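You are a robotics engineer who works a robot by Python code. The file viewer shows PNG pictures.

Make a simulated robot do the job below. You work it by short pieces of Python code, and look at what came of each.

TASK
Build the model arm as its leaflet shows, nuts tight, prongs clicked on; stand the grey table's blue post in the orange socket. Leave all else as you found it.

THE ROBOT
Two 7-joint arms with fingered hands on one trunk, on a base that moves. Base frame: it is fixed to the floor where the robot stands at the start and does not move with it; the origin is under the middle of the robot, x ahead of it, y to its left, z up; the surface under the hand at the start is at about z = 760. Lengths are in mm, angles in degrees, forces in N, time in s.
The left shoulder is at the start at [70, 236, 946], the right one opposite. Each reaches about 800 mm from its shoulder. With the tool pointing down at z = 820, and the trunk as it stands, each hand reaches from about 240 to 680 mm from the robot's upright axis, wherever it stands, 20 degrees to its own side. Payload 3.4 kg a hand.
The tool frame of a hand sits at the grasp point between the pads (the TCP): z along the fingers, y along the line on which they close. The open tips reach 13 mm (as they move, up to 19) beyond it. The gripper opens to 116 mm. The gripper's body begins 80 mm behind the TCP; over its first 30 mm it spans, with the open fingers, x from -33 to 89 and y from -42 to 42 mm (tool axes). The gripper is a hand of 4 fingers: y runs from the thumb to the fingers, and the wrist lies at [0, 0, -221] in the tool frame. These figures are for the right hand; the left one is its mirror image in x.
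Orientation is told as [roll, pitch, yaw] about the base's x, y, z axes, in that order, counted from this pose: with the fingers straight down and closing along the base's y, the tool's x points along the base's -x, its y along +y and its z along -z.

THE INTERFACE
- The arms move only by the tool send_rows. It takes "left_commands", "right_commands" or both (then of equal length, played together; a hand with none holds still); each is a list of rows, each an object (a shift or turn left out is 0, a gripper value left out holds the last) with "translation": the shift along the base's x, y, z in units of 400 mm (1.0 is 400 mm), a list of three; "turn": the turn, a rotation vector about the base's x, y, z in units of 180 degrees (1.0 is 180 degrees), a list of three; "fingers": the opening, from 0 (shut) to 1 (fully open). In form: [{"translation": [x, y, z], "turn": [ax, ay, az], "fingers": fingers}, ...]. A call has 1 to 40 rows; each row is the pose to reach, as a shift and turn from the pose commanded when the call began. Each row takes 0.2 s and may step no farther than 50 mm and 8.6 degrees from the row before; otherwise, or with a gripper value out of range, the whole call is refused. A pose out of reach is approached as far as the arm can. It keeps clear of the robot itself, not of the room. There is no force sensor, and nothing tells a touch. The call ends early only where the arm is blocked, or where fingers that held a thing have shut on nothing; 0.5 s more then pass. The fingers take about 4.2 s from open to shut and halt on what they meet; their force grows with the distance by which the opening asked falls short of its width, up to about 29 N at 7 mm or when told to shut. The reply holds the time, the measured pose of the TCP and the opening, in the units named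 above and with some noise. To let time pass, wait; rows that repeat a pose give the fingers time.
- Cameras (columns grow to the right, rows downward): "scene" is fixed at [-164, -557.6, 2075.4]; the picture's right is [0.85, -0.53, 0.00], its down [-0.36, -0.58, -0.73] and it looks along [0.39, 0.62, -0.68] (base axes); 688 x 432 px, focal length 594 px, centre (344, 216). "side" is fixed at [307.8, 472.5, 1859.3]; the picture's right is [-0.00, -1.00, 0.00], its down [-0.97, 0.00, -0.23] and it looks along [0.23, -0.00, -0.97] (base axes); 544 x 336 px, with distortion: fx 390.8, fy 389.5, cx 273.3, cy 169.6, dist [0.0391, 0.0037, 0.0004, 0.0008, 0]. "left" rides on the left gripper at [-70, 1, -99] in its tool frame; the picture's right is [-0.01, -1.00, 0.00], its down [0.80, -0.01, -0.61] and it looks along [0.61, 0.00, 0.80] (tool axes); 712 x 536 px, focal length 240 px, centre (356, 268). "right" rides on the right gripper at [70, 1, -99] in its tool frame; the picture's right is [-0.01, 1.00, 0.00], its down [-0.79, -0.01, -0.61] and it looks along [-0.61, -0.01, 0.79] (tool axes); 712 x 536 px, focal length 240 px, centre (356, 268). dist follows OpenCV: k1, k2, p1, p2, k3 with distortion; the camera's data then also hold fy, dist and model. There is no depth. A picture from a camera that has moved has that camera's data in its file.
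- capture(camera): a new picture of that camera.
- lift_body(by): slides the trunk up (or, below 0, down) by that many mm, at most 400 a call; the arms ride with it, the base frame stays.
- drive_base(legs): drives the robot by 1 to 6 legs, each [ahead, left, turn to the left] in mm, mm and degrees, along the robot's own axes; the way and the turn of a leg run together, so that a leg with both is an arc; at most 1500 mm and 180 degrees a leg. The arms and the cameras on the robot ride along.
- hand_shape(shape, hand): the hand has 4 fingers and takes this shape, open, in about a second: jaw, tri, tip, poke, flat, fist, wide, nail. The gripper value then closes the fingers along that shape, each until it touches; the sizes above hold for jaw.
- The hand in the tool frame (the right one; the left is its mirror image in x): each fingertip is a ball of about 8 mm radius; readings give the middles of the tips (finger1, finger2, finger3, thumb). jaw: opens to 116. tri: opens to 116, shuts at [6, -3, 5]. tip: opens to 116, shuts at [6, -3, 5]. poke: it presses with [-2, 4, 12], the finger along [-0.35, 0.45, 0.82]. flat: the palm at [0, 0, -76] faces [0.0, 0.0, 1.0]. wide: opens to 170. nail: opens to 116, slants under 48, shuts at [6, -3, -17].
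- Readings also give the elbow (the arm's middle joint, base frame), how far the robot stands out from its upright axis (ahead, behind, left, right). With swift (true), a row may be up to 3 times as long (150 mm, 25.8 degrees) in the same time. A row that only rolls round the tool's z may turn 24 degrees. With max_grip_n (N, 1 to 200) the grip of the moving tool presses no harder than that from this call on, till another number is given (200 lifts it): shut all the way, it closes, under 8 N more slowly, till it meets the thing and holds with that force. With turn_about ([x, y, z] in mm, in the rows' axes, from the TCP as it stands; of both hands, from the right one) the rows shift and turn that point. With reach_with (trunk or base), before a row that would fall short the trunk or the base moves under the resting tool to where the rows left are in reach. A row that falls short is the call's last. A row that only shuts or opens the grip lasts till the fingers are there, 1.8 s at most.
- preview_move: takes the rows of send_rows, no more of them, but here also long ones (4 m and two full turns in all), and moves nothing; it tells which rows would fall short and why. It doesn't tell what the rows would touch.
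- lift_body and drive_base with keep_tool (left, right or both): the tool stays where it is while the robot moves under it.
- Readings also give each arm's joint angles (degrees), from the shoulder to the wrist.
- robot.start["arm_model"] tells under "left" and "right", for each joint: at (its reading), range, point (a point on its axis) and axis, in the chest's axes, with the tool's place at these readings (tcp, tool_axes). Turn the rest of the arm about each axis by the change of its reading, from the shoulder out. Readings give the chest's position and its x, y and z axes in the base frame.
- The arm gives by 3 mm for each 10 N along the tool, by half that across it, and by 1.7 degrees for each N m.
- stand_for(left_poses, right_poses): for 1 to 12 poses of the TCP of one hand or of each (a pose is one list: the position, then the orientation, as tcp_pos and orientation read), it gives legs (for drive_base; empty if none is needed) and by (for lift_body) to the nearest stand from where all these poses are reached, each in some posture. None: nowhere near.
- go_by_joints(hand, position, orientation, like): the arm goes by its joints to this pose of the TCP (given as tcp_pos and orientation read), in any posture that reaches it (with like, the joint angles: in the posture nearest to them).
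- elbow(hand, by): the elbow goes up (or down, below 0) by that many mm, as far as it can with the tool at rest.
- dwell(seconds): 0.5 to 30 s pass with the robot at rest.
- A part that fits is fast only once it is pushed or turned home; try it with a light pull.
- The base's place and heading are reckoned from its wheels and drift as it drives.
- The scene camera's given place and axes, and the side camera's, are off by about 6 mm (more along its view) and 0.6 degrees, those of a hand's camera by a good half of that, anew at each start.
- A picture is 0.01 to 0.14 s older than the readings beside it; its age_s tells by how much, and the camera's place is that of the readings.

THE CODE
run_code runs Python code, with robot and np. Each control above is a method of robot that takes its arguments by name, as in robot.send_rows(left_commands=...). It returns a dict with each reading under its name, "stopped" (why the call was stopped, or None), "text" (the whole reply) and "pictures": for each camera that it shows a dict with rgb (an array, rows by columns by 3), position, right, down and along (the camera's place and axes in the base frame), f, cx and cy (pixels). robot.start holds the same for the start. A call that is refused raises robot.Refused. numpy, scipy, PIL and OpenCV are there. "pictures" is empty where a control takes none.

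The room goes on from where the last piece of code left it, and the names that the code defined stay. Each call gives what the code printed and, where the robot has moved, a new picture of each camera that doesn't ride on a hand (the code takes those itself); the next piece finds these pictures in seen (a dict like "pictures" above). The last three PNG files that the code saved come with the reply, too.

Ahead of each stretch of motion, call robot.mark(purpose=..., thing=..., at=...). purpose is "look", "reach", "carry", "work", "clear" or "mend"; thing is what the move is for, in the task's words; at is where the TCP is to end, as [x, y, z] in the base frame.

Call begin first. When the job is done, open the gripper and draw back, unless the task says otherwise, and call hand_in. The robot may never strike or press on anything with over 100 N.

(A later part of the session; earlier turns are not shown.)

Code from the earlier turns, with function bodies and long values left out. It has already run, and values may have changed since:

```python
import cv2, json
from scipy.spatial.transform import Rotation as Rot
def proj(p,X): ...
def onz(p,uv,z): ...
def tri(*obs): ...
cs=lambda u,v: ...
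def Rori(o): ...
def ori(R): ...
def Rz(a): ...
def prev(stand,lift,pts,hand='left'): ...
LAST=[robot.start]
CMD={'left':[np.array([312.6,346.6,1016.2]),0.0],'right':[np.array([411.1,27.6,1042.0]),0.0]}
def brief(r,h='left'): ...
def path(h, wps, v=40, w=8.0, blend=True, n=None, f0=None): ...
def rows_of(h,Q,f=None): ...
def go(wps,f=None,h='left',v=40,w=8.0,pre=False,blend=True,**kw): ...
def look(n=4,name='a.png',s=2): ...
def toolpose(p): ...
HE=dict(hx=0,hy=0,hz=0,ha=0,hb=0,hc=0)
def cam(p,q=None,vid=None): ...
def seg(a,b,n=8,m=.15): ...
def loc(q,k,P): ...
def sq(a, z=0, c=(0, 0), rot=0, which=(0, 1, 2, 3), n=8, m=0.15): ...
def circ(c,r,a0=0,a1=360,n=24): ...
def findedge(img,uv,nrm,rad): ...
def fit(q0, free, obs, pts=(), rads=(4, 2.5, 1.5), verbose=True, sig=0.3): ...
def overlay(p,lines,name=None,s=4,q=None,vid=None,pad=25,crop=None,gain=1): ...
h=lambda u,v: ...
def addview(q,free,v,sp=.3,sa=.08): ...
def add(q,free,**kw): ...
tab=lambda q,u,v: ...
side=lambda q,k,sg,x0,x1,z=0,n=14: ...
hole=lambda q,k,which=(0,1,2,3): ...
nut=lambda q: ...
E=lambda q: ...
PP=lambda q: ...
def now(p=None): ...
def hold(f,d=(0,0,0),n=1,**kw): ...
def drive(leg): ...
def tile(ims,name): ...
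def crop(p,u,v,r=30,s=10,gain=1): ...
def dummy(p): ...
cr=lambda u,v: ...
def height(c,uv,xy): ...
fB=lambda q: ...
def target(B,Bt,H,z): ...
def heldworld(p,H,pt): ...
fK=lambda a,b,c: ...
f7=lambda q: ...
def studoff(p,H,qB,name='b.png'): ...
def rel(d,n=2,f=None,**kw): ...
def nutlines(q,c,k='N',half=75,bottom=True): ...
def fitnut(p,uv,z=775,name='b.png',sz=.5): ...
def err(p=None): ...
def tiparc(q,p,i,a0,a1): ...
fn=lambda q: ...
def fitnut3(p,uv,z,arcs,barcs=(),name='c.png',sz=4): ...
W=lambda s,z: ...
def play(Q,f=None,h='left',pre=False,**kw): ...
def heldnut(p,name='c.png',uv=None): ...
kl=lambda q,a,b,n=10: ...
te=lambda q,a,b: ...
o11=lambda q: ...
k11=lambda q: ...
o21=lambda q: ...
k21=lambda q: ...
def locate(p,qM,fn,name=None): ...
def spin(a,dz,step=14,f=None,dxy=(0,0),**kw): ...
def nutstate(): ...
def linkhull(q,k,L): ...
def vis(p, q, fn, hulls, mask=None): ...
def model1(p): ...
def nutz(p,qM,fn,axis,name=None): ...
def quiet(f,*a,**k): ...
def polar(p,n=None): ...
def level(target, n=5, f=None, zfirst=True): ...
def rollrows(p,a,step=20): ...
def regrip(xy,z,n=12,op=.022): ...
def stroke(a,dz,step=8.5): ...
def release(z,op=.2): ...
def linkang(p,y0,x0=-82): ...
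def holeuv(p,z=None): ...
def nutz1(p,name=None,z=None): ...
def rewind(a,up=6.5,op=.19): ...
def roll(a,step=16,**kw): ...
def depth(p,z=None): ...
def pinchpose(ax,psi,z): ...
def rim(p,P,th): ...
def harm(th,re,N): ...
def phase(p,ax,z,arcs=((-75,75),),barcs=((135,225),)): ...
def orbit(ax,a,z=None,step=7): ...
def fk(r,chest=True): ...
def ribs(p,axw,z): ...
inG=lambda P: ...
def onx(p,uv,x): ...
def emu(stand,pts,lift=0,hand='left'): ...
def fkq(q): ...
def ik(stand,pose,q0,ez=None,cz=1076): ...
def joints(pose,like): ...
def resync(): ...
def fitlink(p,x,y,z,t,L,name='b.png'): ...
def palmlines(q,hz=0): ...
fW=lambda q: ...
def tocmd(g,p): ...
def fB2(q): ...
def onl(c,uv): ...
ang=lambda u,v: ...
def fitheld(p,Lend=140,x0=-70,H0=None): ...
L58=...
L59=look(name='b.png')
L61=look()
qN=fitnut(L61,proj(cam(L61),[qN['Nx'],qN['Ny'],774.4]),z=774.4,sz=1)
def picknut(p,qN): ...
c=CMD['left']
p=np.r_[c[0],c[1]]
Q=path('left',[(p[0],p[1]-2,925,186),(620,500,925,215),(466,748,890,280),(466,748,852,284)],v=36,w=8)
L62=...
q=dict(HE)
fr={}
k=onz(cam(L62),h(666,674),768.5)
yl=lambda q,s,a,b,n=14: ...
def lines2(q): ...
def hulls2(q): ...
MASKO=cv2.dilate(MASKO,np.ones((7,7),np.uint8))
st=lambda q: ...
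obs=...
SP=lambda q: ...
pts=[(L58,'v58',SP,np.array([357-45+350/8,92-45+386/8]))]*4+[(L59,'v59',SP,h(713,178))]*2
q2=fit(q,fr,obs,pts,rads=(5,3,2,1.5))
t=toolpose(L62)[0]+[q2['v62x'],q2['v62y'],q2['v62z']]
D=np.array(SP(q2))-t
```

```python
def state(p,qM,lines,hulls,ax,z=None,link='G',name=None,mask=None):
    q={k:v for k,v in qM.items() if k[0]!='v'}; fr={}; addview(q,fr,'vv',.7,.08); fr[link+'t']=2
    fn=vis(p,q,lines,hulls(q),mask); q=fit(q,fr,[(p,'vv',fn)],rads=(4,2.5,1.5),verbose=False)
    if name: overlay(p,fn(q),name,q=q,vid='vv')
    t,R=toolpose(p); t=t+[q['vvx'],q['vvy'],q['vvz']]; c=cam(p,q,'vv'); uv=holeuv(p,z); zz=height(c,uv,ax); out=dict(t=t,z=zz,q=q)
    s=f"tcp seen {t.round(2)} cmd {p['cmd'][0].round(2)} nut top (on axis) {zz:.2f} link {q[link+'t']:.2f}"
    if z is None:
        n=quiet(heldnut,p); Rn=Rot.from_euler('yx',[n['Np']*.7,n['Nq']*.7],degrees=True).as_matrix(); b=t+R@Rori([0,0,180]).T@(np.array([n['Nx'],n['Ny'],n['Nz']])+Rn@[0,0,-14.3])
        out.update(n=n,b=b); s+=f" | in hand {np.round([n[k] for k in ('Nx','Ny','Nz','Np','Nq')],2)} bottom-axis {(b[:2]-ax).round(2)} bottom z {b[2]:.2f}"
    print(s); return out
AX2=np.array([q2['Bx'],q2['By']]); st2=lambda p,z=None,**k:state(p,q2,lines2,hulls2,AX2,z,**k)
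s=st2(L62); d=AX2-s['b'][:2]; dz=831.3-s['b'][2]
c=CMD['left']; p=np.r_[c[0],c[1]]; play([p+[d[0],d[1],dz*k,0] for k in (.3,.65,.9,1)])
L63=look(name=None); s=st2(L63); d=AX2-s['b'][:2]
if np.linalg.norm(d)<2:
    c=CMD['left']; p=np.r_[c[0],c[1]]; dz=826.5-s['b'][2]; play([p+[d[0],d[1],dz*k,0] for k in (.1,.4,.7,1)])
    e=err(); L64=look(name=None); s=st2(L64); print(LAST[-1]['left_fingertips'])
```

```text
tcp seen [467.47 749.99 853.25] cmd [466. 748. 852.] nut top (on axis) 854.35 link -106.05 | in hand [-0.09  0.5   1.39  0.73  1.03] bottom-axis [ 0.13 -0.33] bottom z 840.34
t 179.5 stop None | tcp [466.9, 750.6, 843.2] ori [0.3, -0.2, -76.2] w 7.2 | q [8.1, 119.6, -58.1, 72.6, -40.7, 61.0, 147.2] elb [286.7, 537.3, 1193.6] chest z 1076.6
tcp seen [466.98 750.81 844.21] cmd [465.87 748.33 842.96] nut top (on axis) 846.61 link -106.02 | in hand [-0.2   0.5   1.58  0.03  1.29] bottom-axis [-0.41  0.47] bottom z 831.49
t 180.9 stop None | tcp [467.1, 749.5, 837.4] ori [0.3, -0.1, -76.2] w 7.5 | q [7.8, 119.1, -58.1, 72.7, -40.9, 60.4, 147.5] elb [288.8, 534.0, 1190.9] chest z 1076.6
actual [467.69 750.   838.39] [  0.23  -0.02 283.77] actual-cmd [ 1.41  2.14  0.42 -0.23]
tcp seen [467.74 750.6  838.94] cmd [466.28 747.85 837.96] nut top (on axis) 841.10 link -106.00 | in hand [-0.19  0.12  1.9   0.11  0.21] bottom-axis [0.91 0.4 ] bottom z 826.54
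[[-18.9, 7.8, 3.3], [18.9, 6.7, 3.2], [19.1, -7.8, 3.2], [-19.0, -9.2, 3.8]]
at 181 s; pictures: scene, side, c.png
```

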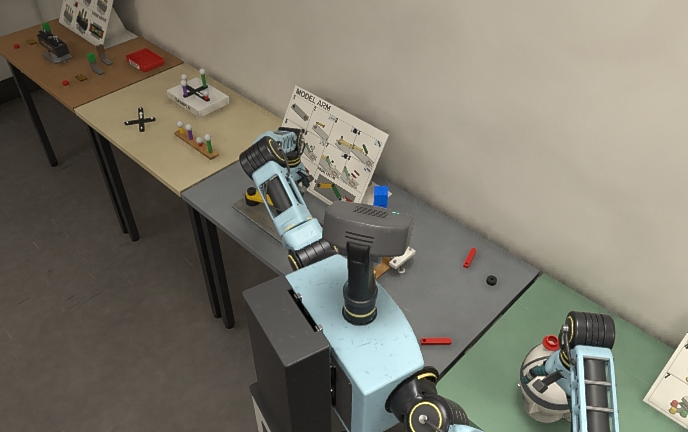

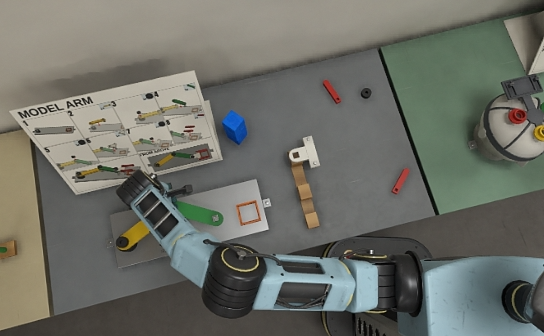

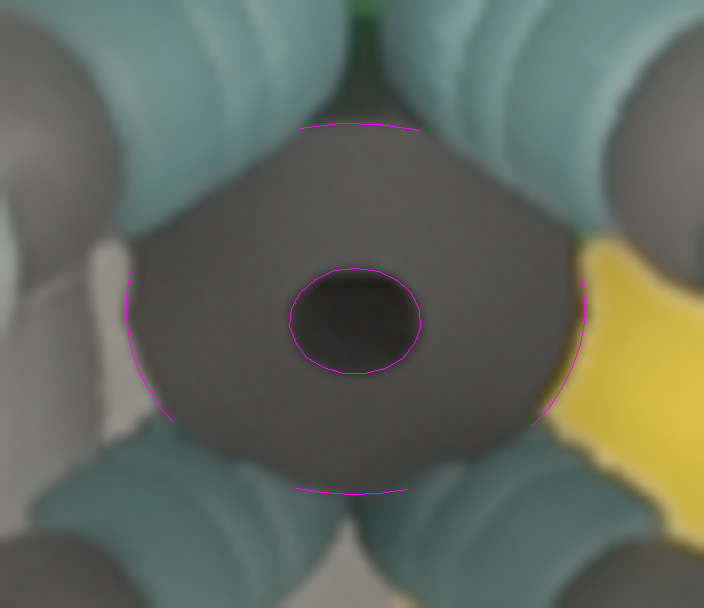

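```python
robot.mark(purpose='work',thing='second nut',at=[467,750,835])
c=CMD['left']; p=np.r_[c[0],c[1]]; p1=p+[-.6,-.3,-2.9,0]
play(np.r_[[(p+p1)/2,p1],rollrows(p1,-60,12)])
e=err(); L65=look(name=None); s=st2(L65); print(LAST[-1]['left_fingertips'])
if s['b'][2]<826.3:
    roll(-262,16,max_grip_n=10)
    e=err(); L66=look(); s=st2(L66); print(LAST[-1]['left_fingertips'])
```

```text
t 183.4 stop None | tcp [467.5, 749.3, 837.1] ori [0.0, 0.3, -135.9] w 7.9 | q [16.9, 116.3, -59.8, 72.7, -49.5, 63.4, 91.8] elb [273.2, 540.6, 1176.3] chest z 1076.7
actual [468.49 749.59 837.46] [  0.06   0.34 224.19] actual-cmd [2.8  2.03 2.39 0.19]
tcp seen [469.22 751.9  839.79] cmd [465.68 747.55 835.06] nut top (on axis) 846.53 link -105.79 | in hand [-0.06  0.67  2.69 -0.45 -0.07] bottom-axis [2.05 2.47] bottom z 828.18
[[-18.9, 7.8, 3.3], [19.9, 6.6, 3.6], [19.1, -7.8, 3.2], [-19.0, -8.6, 2.7]]
at 183 s; pictures: scene, side, c.png
```

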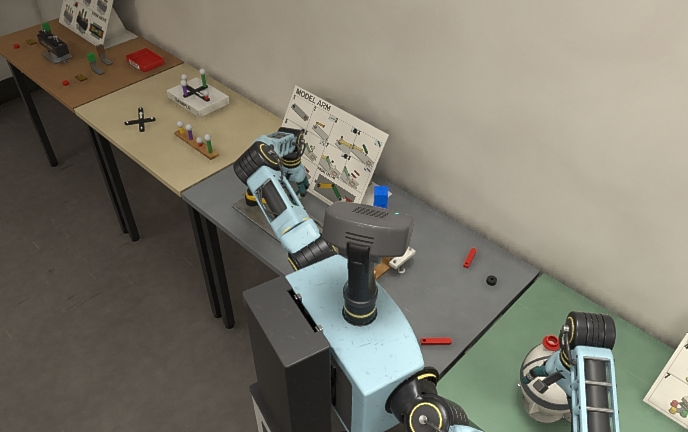

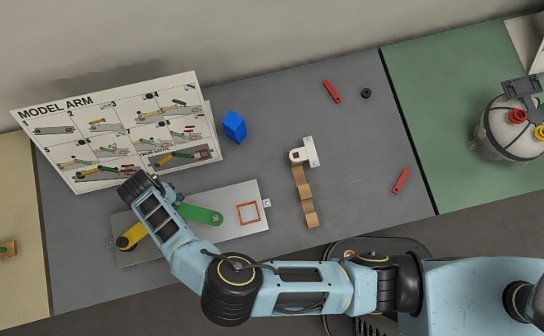

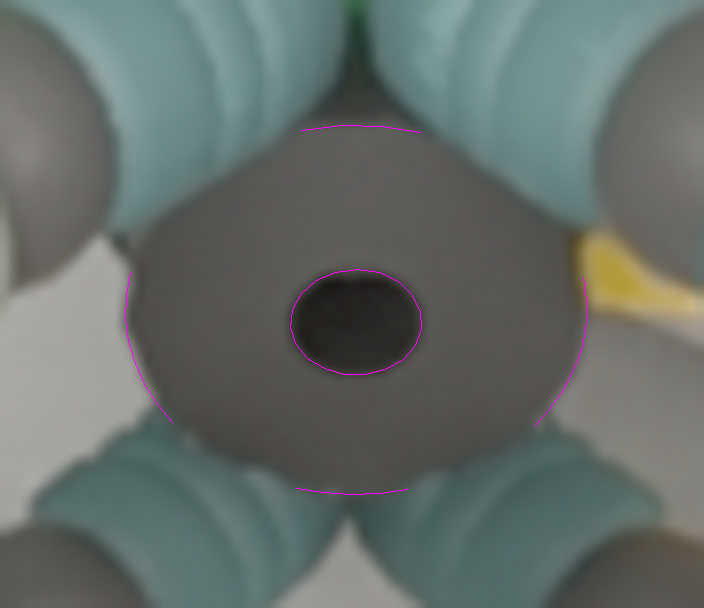

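```python
import inspect
robot.mark(purpose="work",thing="nut 2 (screw it down)",at=[466.8,750,836])
r=roll(-262,16,max_grip_n=10)
p=nutstate()
```

```text
t 187.5 stop None | tcp [466.8, 750.8, 836.1] ori [0.1, 0.0, -37.6] w 6.2 | q [45.0, 110.8, -70.0, 72.5, -68.5, 73.2, -163.8] elb [246.1, 552.4, 1133.5] chest z 1076.8
actual [467.43 750.62 835.65] [ -0.04   0.09 -37.58] actual-cmd [1.75 3.06 0.59 0.42]
Nx=-0.29(0.31) Ny=-0.01(0.04) Nz=2.47(0.41) Nr=14.50(0.03) nr=4.14(0.03) Np=0.26(0.53) Nq=0.91(0.81)
med px [0.09]
nut top 838.12 tips [[-18.9, 7.8, 3.3], [19.9, 6.6, 3.6], [18.2, -6.7, 3.9], [-18.3, -7.9, 3.2]]
at 188 s; pictures: scene, side, a.png, c.png
```

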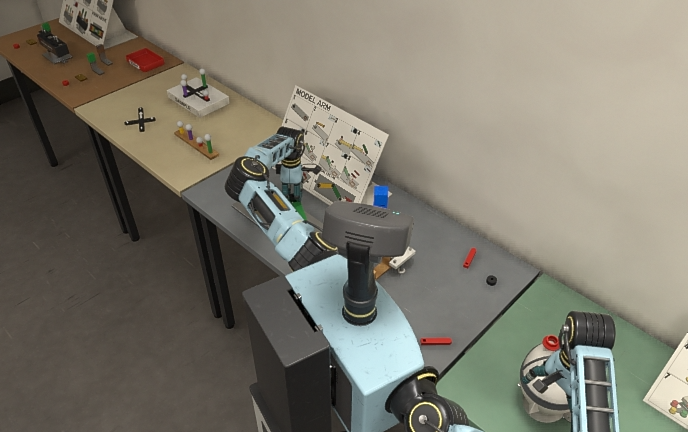

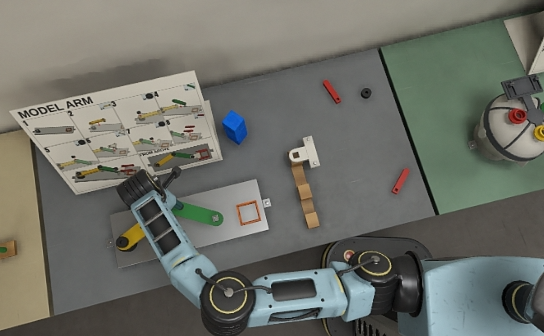

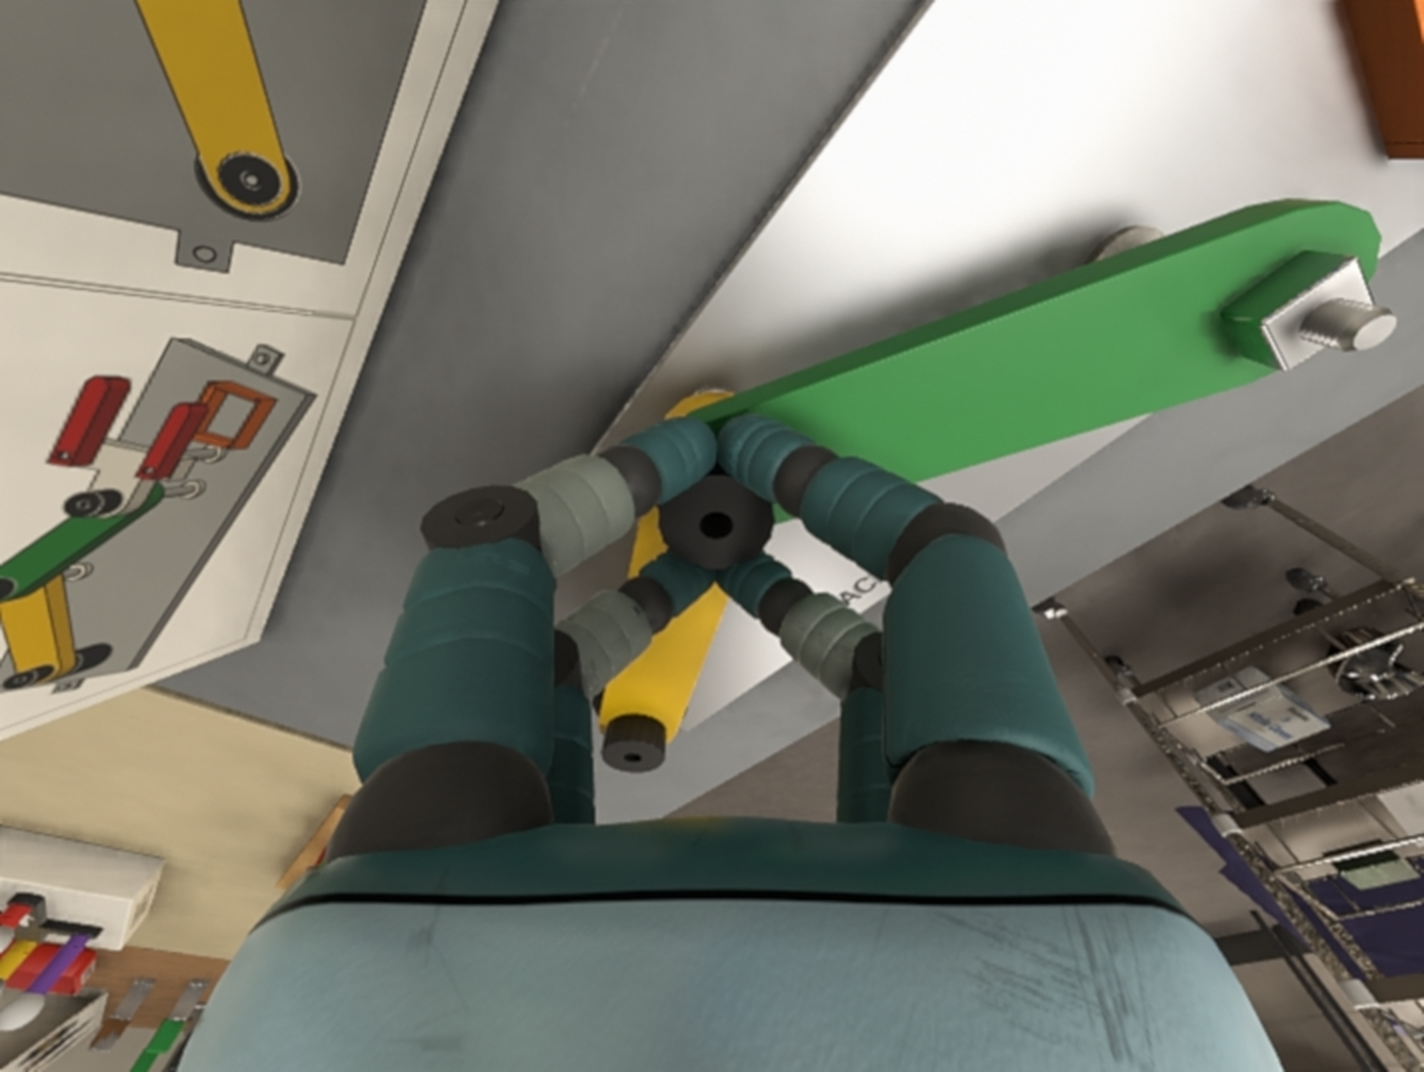

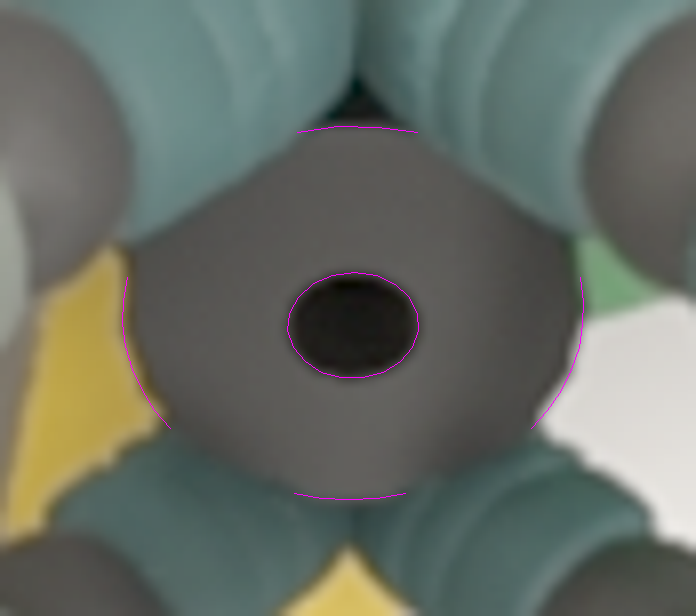

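```python
r=rewind(326); e=err(); p=look(name='a.png'); s=st2(p,838.5,name='b.png')
try: print('depth',depth(p,838.5))
except Exception as ex: print(ex)
n=fitnut(p,holeuv(p,838.5),z=838.5,name='c.png',sz=1)
```

```text
t 192.5 stop None | tcp [466.8, 748.1, 840.3] ori [-0.1, 0.2, -71.9] w 22.9 | q [6.7, 119.9, -57.8, 73.0, -39.9, 60.4, 151.5] elb [291.4, 534.0, 1193.1] chest z 1076.2
actual [467.65 748.45 840.33] [ -0.05   0.05 288.09] actual-cmd [ 1.96  0.89 -1.23  0.09]
tcp seen [467.35 749.66 841.59] cmd [465.68 747.55 841.56] nut top (on axis) 840.25 link -105.97
depth 9.16
Nx=468.83(0.20) Ny=750.19(0.56) Nz=837.98(0.81) Nr=14.36(0.12) nr=4.16(0.05) nh=14.49(0.31)
med px [0.06]
at 192 s; pictures: scene, side, a.png, b.png, c.png
```

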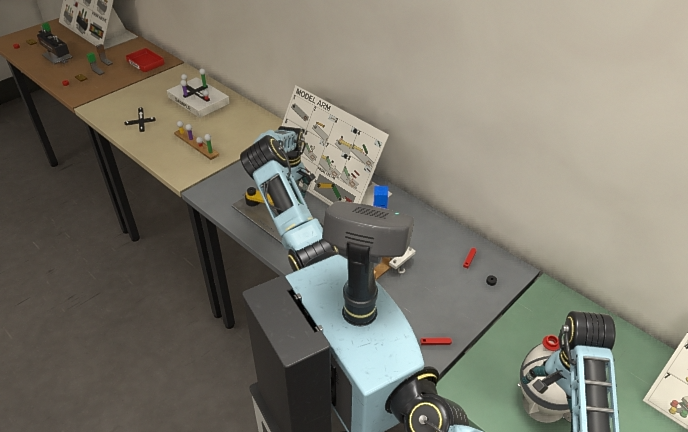

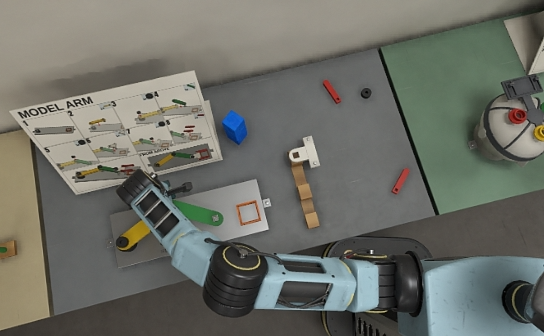

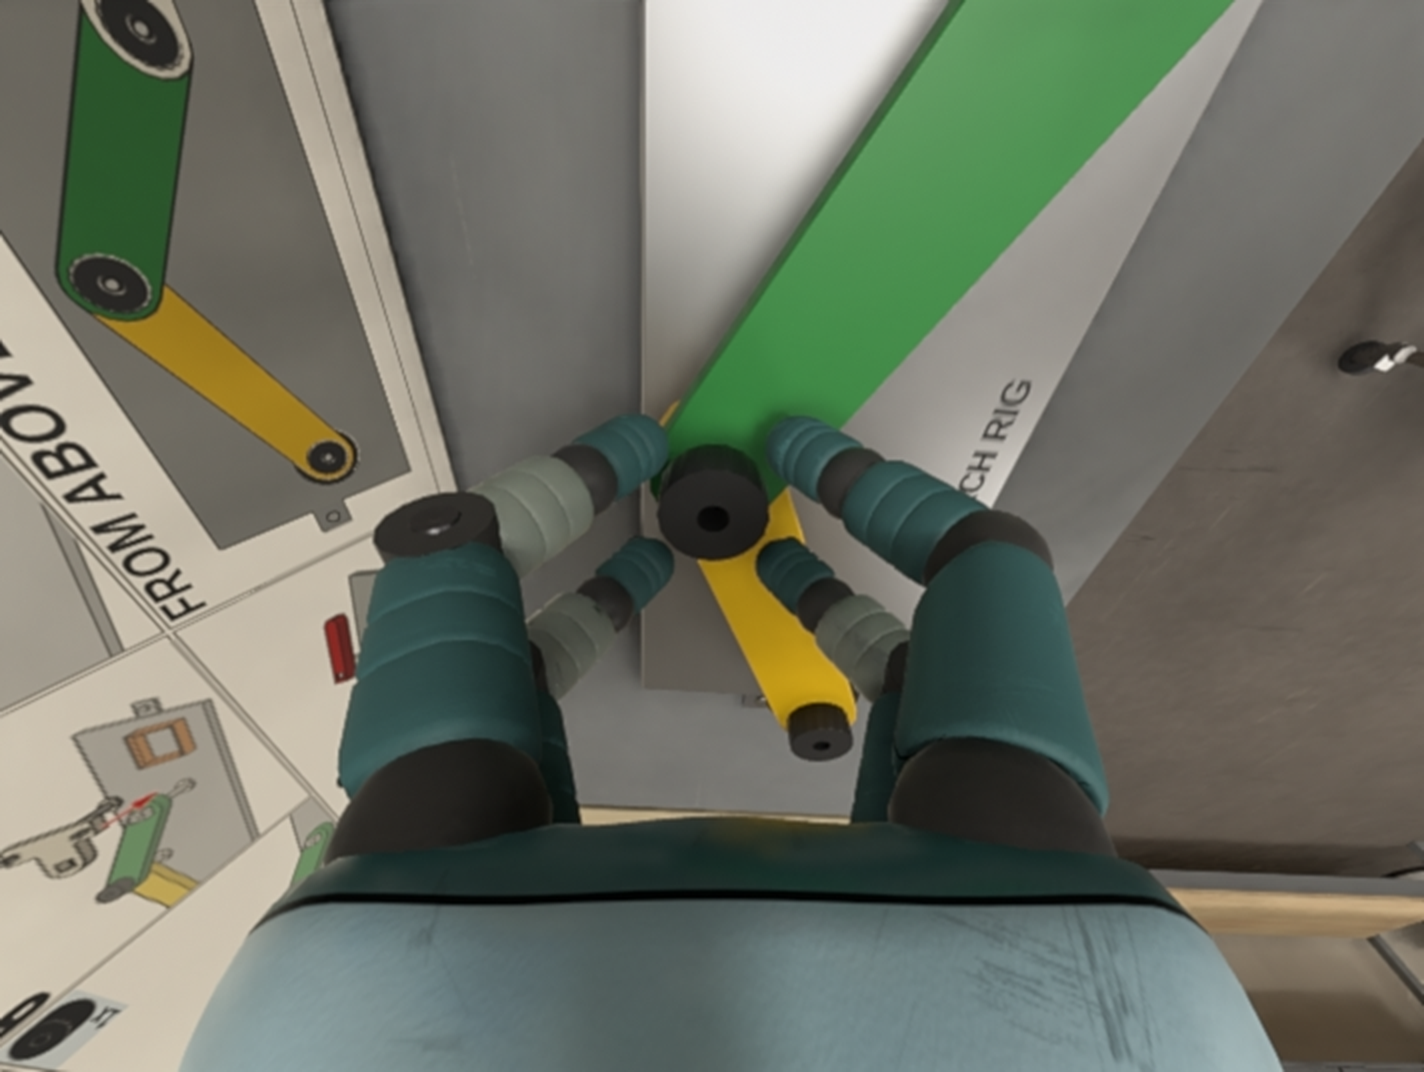

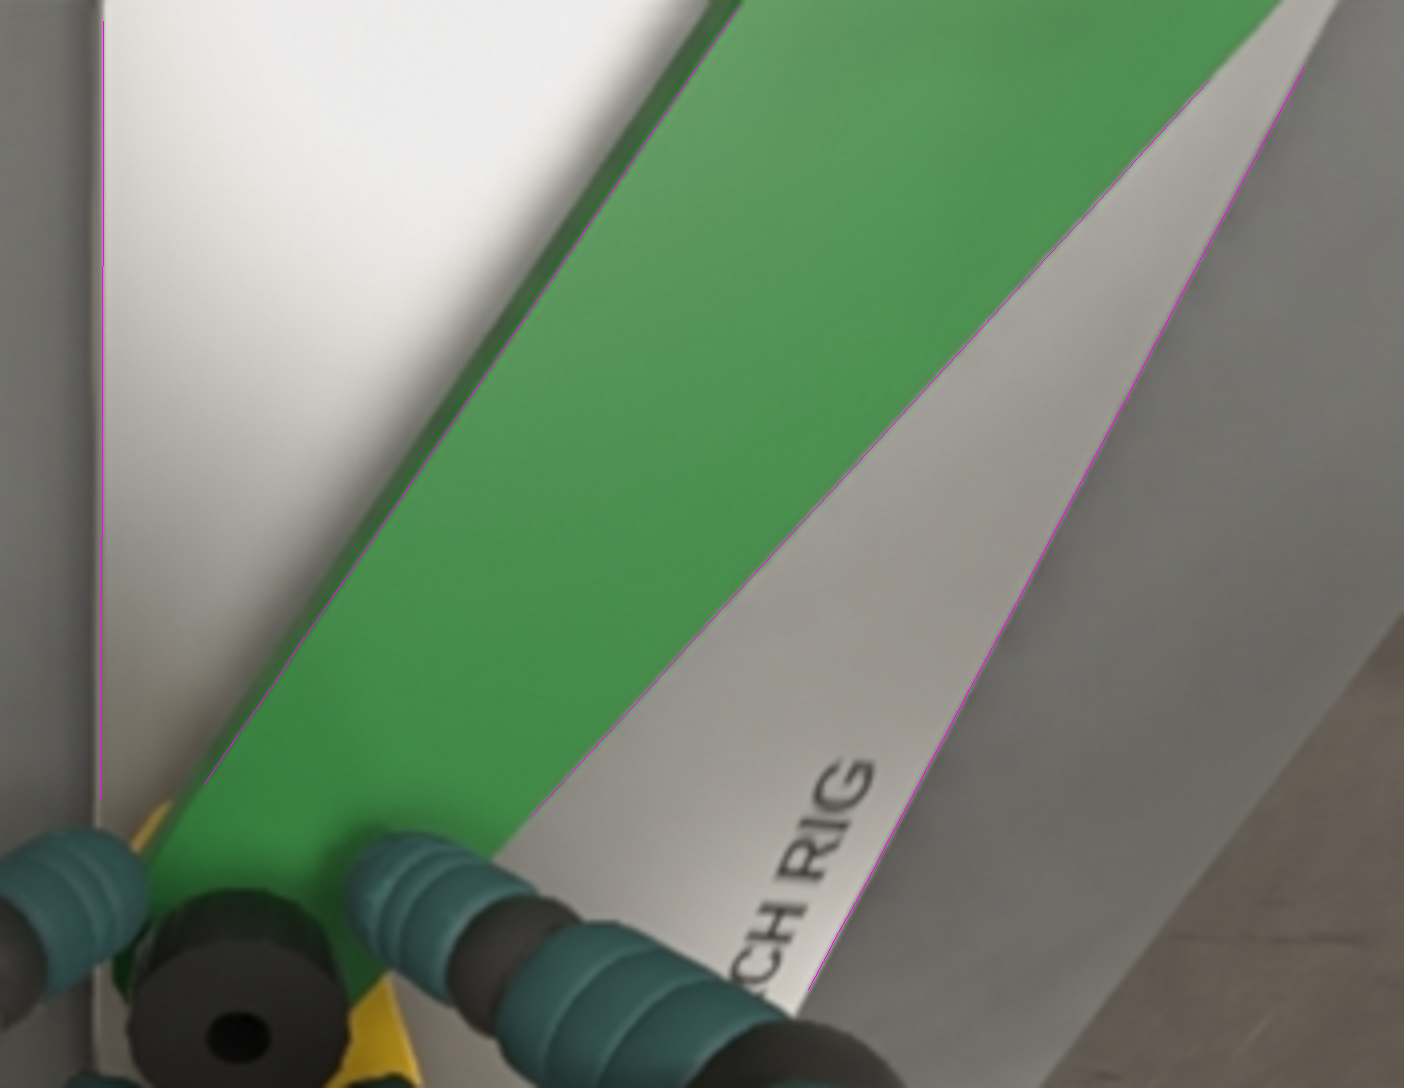

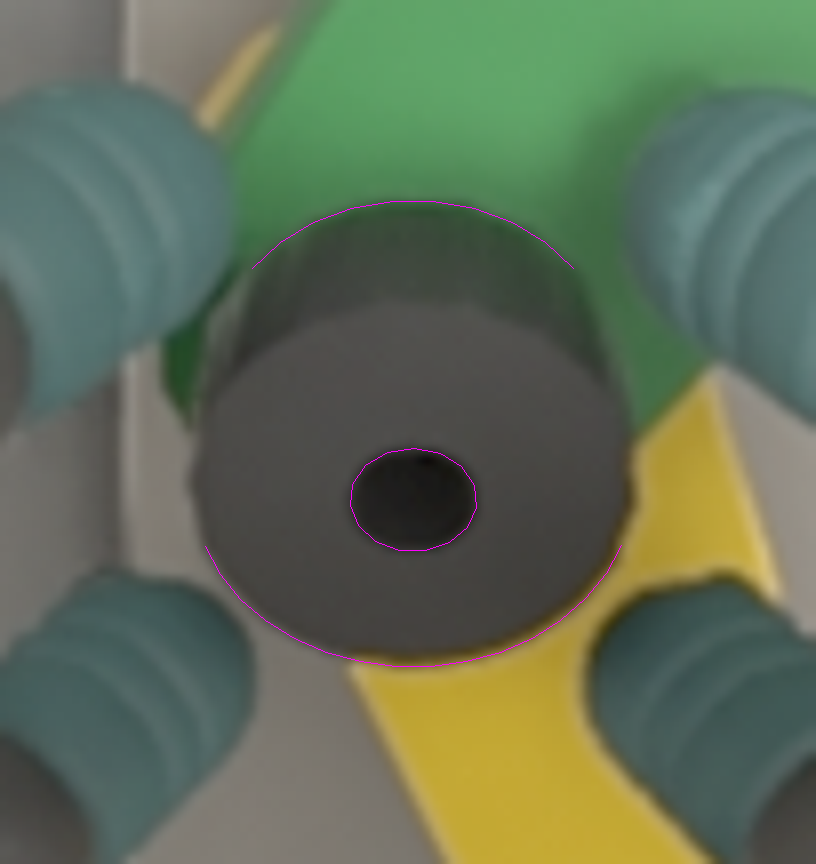

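```python
regrip([466.6,748.9],835.6,n=12); roll(-326); p=nutstate()
r=rewind(326); e=err(); p=look(name='a.png'); s=st2(p,837.5,name=None)
try: print('depth',depth(p,837.5))
except Exception as ex: print(ex)
n=fitnut(p,holeuv(p,837.5),z=837.5,name='c.png',sz=1)
```

```text
t 194.2 stop None | tcp [467.7, 750.5, 833.0] ori [0.0, 0.2, -72.0] w 11.5 | q [6.3, 119.0, -57.7, 72.4, -40.1, 59.8, 151.3] elb [289.4, 539.9, 1188.8] chest z 1076.2
t 199.1 stop None | tcp [467.9, 752.2, 832.2] ori [0.1, 0.0, -38.3] w 9.9 | q [45.2, 110.6, -70.4, 72.4, -68.5, 73.0, -164.6] elb [244.3, 555.7, 1133.7] chest z 1075.2
actual [467.43 751.84 833.19] [  0.07  -0.02 -38.3 ] actual-cmd [ 0.83  2.94 -2.41 -0.3 ]
Nx=0.07(0.31) Ny=0.45(0.05) Nz=3.92(0.40) Nr=14.51(0.03) nr=4.12(0.03) Np=1.28(0.53) Nq=0.14(0.81)
med px [0.1]
nut top 837.11 tips [[-18.7, 8.5, 1.9], [19.2, 7.4, 2.2], [19.0, -8.0, 2.6], [-18.7, -8.9, 2.1]]
t 204.0 stop None | tcp [468.5, 750.8, 840.2] ori [0.0, -0.4, -72.0] w 21.3 | q [6.8, 119.1, -57.2, 71.6, -40.0, 61.5, 151.1] elb [292.3, 535.9, 1189.1] chest z 1075.3
actual [468.29 750.33 841.45] [ -0.1   -0.41 287.98] actual-cmd [ 1.69  1.43 -0.65 -0.02]
tcp seen [468.8  750.87 842.52] cmd [466.6 748.9 842.1] nut top (on axis) 838.94 link -105.95
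depth 7.91
Nx=466.70(0.20) Ny=750.34(0.53) Nz=837.54(0.81) Nr=14.50(0.12) nr=4.23(0.05) nh=14.56(0.33)
med px [0.1]
at 204 s; pictures: scene, side, a.png, c.png
```

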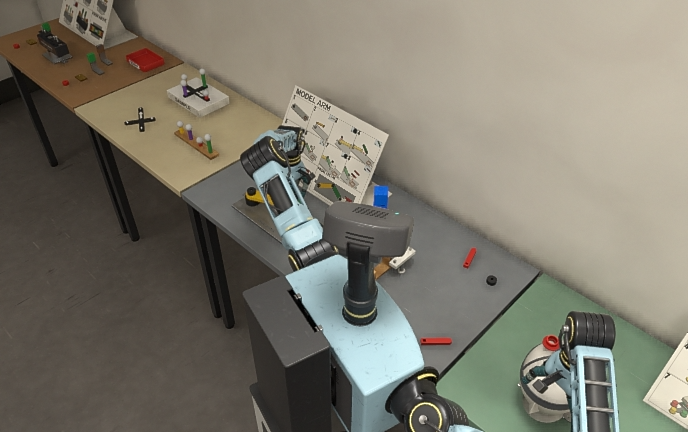

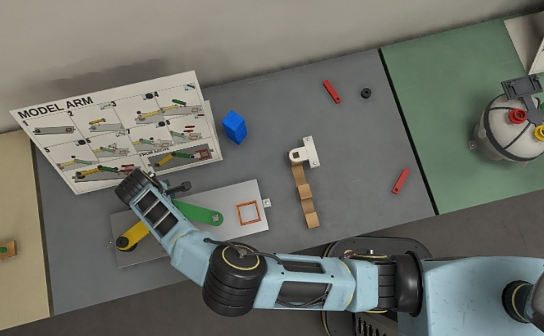

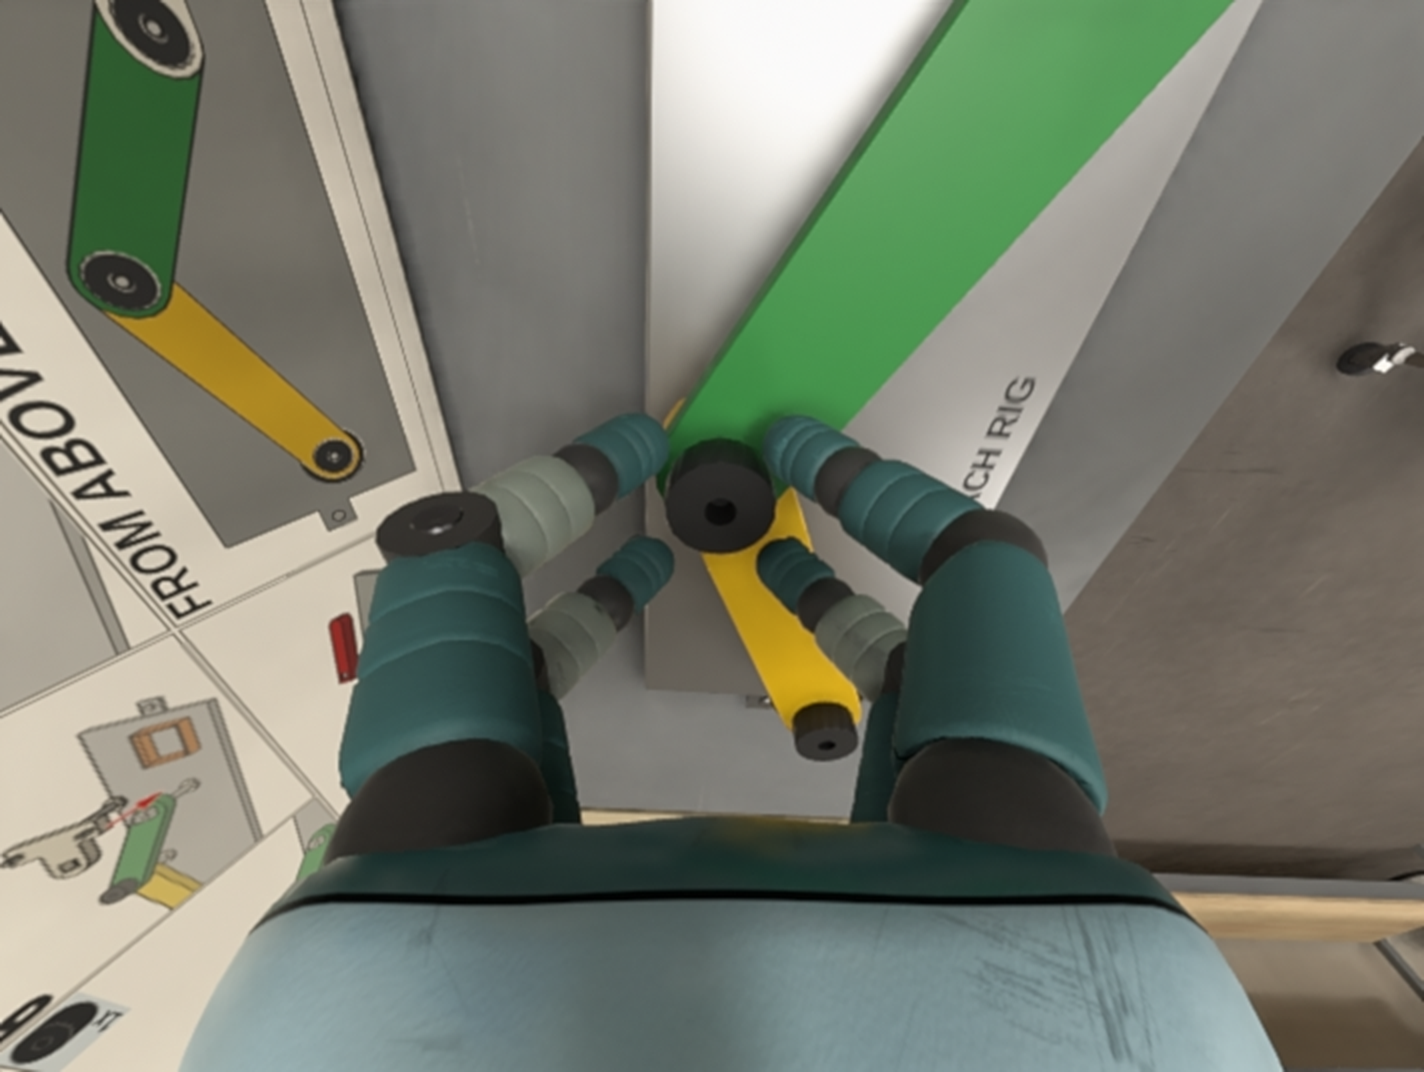

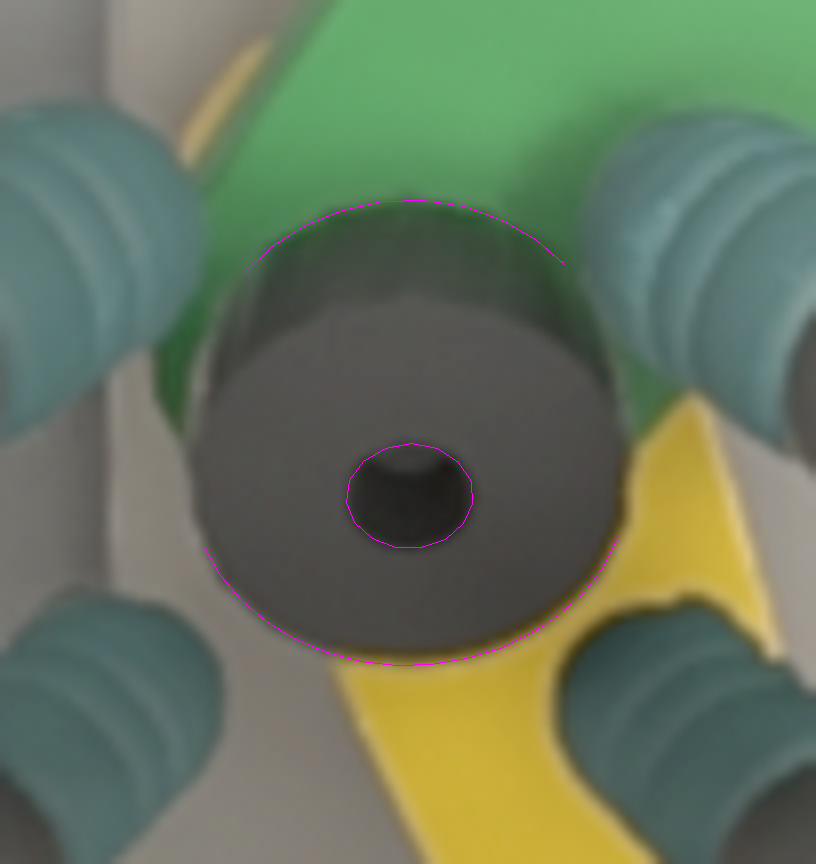

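```python
for zt in (836.3,835.2):
    regrip([466.0,748.7],836.8,n=12); r=roll(-326); assert not r['stopped']; p=nutstate()
    r=rewind(326); assert not r['stopped']; e=err(); p=look(name='a.png'); s=st2(p,zt,name=None)
    d=depth(p,zt); print('depth',d)
    n=fitnut(p,holeuv(p,zt),z=zt,name='c.png',sz=1)
    if d<5.9: break
```

```text
t 205.3 stop None | tcp [466.6, 750.4, 837.9] ori [0.0, -0.4, -72.1] w 11.3 | q [6.8, 118.8, -57.6, 71.6, -40.0, 61.0, 150.9] elb [293.9, 536.8, 1187.3] chest z 1076.2
t 210.3 stop None | tcp [467.9, 750.9, 835.9] ori [-0.1, 0.1, -38.3] w 11.3 | q [45.8, 110.7, -70.1, 72.3, -68.9, 73.9, -164.6] elb [246.2, 552.2, 1132.3] chest z 1077.0
actual [467.37 750.53 836.41] [ -0.16   0.09 -38.29] actual-cmd [ 1.37  1.83 -0.39 -0.29]
Nx=0.08(0.31) Ny=0.36(0.05) Nz=0.00(0.42) Nr=14.50(0.03) nr=4.15(0.03) Np=-0.70(0.58) Nq=-0.11(0.78)
med px [0.08]
nut top 836.41 tips [[-18.6, 8.1, 1.9], [18.6, 8.1, 2.2], [18.5, -8.7, 2.3], [-19.6, -9.1, 1.2]]
t 215.3 stop None | tcp [466.8, 749.6, 843.5] ori [0.0, 0.2, -72.0] w 22.0 | q [6.7, 119.9, -57.5, 72.7, -40.2, 60.8, 151.5] elb [290.4, 533.5, 1193.7] chest z 1077.2
actual [466.99 749.98 843.13] [ -0.12   0.29 288.06] actual-cmd [ 0.99  1.28 -0.17  0.06]
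tcp seen [467.96 750.78 843.82] cmd [466.  748.7 843.3] nut top (on axis) 838.12 link -106.00
depth 6.77
Nx=467.01(0.20) Ny=750.77(0.54) Nz=835.86(0.82) Nr=14.38(0.12) nr=4.18(0.05) nh=14.24(0.32)
med px [0.06]
t 216.8 stop None | tcp [465.6, 750.7, 836.4] ori [0.0, 0.2, -72.1] w 12.3 | q [6.5, 119.2, -57.6, 72.5, -40.3, 60.2, 151.4] elb [289.3, 539.2, 1190.9] chest z 1077.2
t 221.8 stop None | tcp [467.9, 750.5, 836.8] ori [-0.3, -0.1, -38.0] w 9.7 | q [45.9, 110.3, -70.1, 71.7, -68.8, 74.1, -164.5] elb [247.0, 551.7, 1132.2] chest z 1076.6
actual [467.42 750.58 836.55] [ -0.4   -0.09 -37.87] actual-cmd [ 1.42  1.88 -0.25  0.13]
Nx=0.13(0.31) Ny=0.65(0.05) Nz=-1.26(0.42) Nr=14.50(0.03) nr=4.17(0.03) Np=-0.67(0.69) Nq=0.27(0.76)
med px [0.13]
nut top 835.29 tips [[-19.4, 8.1, 2.8], [19.0, 6.4, 1.9], [19.1, -8.1, 2.9], [-18.4, -8.4, 1.8]]
t 226.8 stop None | tcp [467.1, 750.3, 841.6] ori [-0.2, 0.1, -71.9] w 23.1 | q [6.9, 119.7, -57.3, 72.4, -40.5, 61.3, 151.8] elb [290.3, 535.0, 1193.6] chest z 1076.3
actual [466.83 750.1  842.19] [ -0.22   0.06 288.14] actual-cmd [ 0.83  1.4  -1.11  0.14]
tcp seen [467.74 750.57 843.95] cmd [466.  748.7 843.3] nut top (on axis) 836.68 link -106.00
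depth 5.7
Nx=466.52(0.19) Ny=750.13(0.53) Nz=834.80(0.82) Nr=14.39(0.12) nr=4.21(0.05) nh=14.16(0.32)
med px [0.07]
at 227 s; pictures: scene, side, a.png, c.png
```

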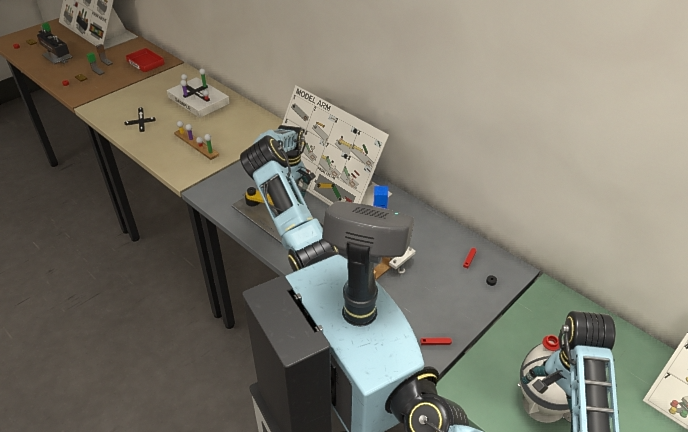

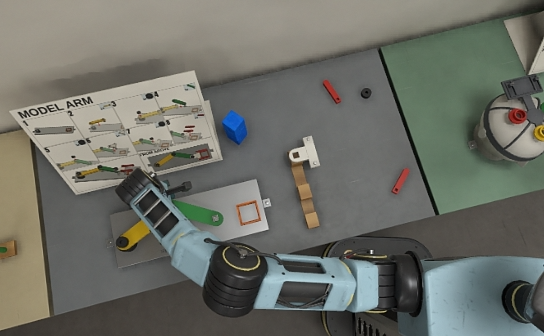

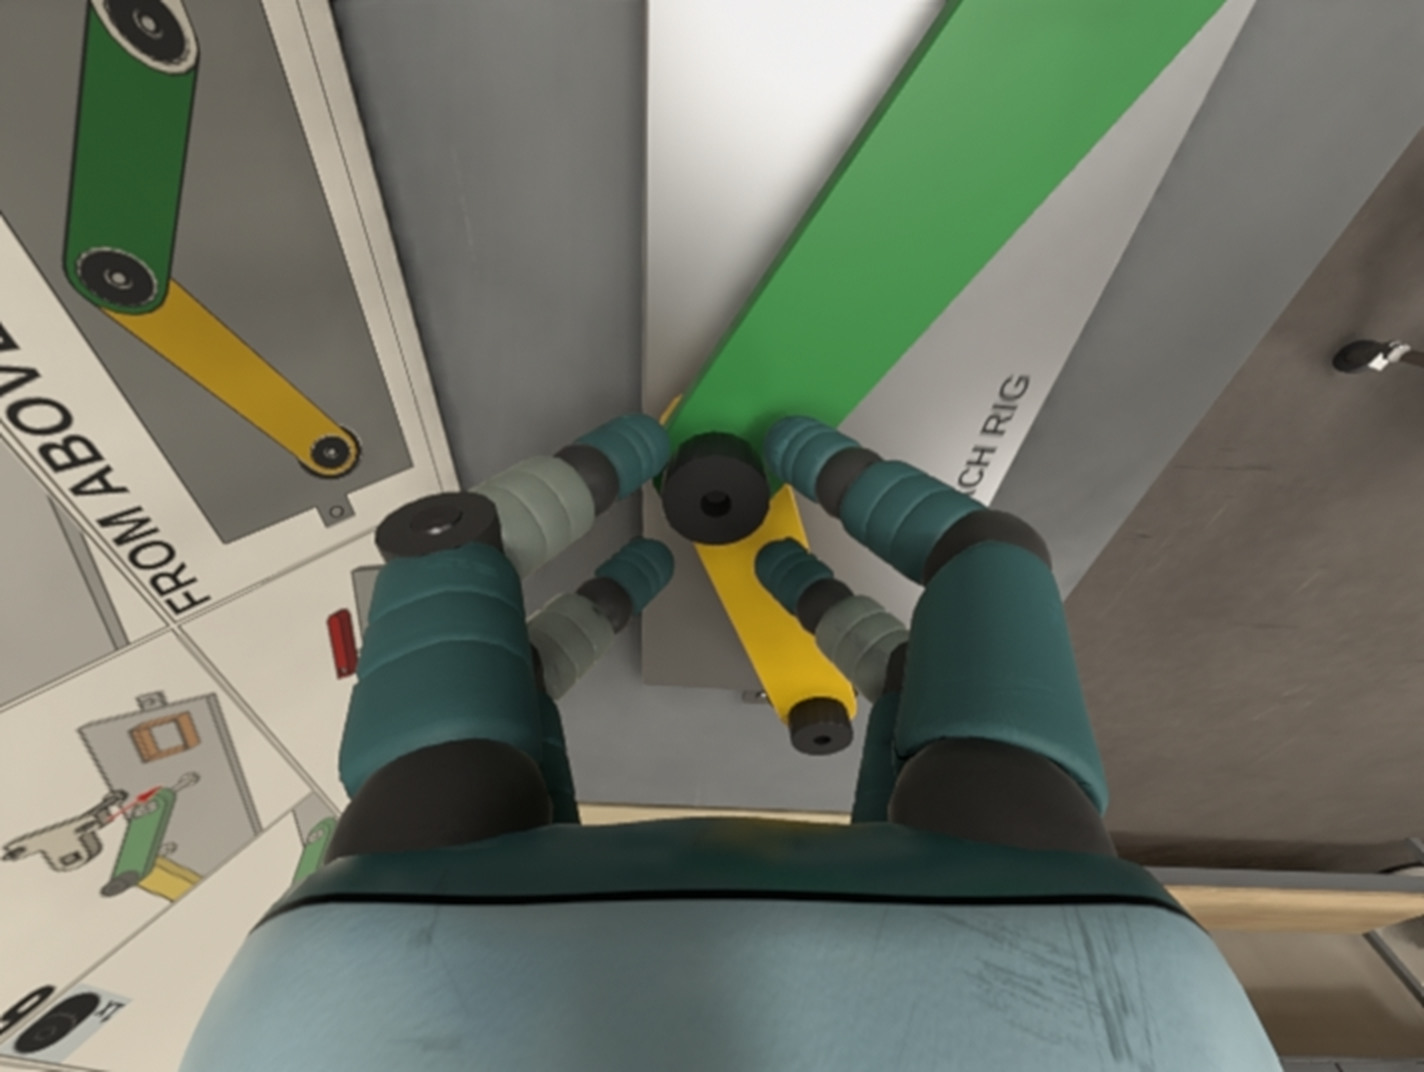

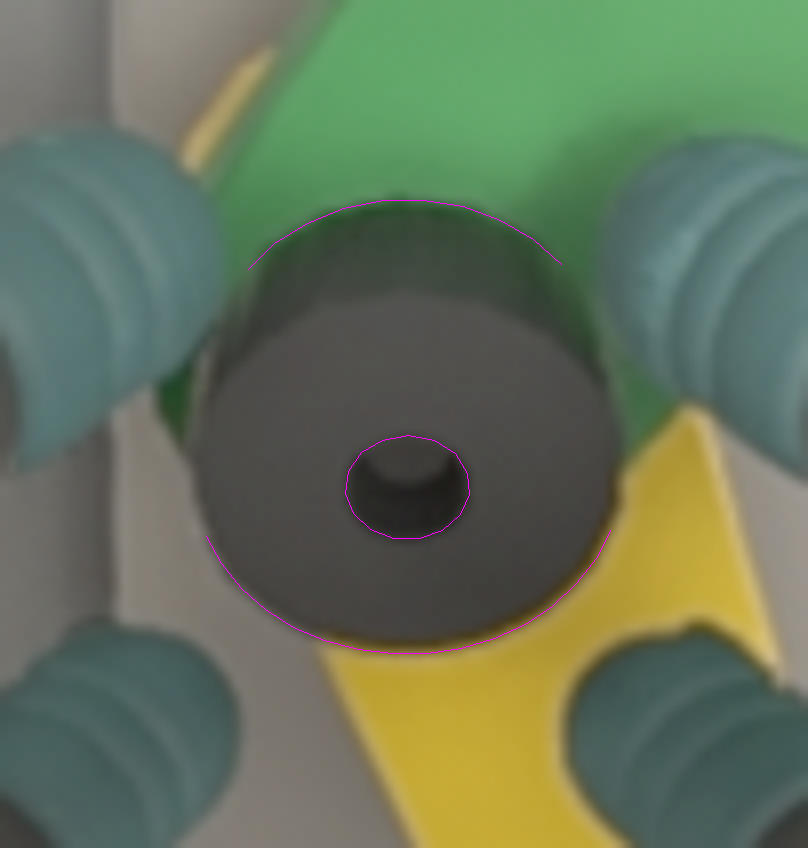

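```python
regrip([466.0,748.7],836.4,n=12); r=roll(-326); assert not r['stopped']; p=nutstate(); print('depth',depth(p))
```

```text
t 228.1 stop None | tcp [467.3, 750.3, 834.5] ori [-0.2, 0.1, -72.0] w 11.6 | q [6.7, 118.8, -57.5, 72.2, -40.7, 60.5, 151.7] elb [291.8, 537.9, 1186.3] chest z 1076.3
t 233.1 stop None | tcp [466.6, 750.3, 840.2] ori [0.1, -0.1, -37.9] w 2.2 | q [45.8, 110.9, -69.8, 72.2, -68.6, 74.1, -164.5] elb [244.7, 554.0, 1133.7] chest z 1075.5
actual [466.53 750.09 840.77] [  0.08  -0.13 -37.81] actual-cmd [0.53 1.39 4.37 0.19]
Nx=-0.38(0.39) Ny=-0.83(0.06) Nz=-6.49(0.56) Nr=14.50(0.03) nr=4.17(0.04) Np=-0.23(0.69) Nq=-0.15(0.86)
med px [0.18]
nut top 834.28 tips [[-19.2, 12.1, 6.0], [19.8, 1.0, -0.3], [18.8, -10.4, 4.8], [-20.6, -0.3, 0.0]]
depth 10.58
at 233 s; pictures: scene, side, a.png, c.png
```

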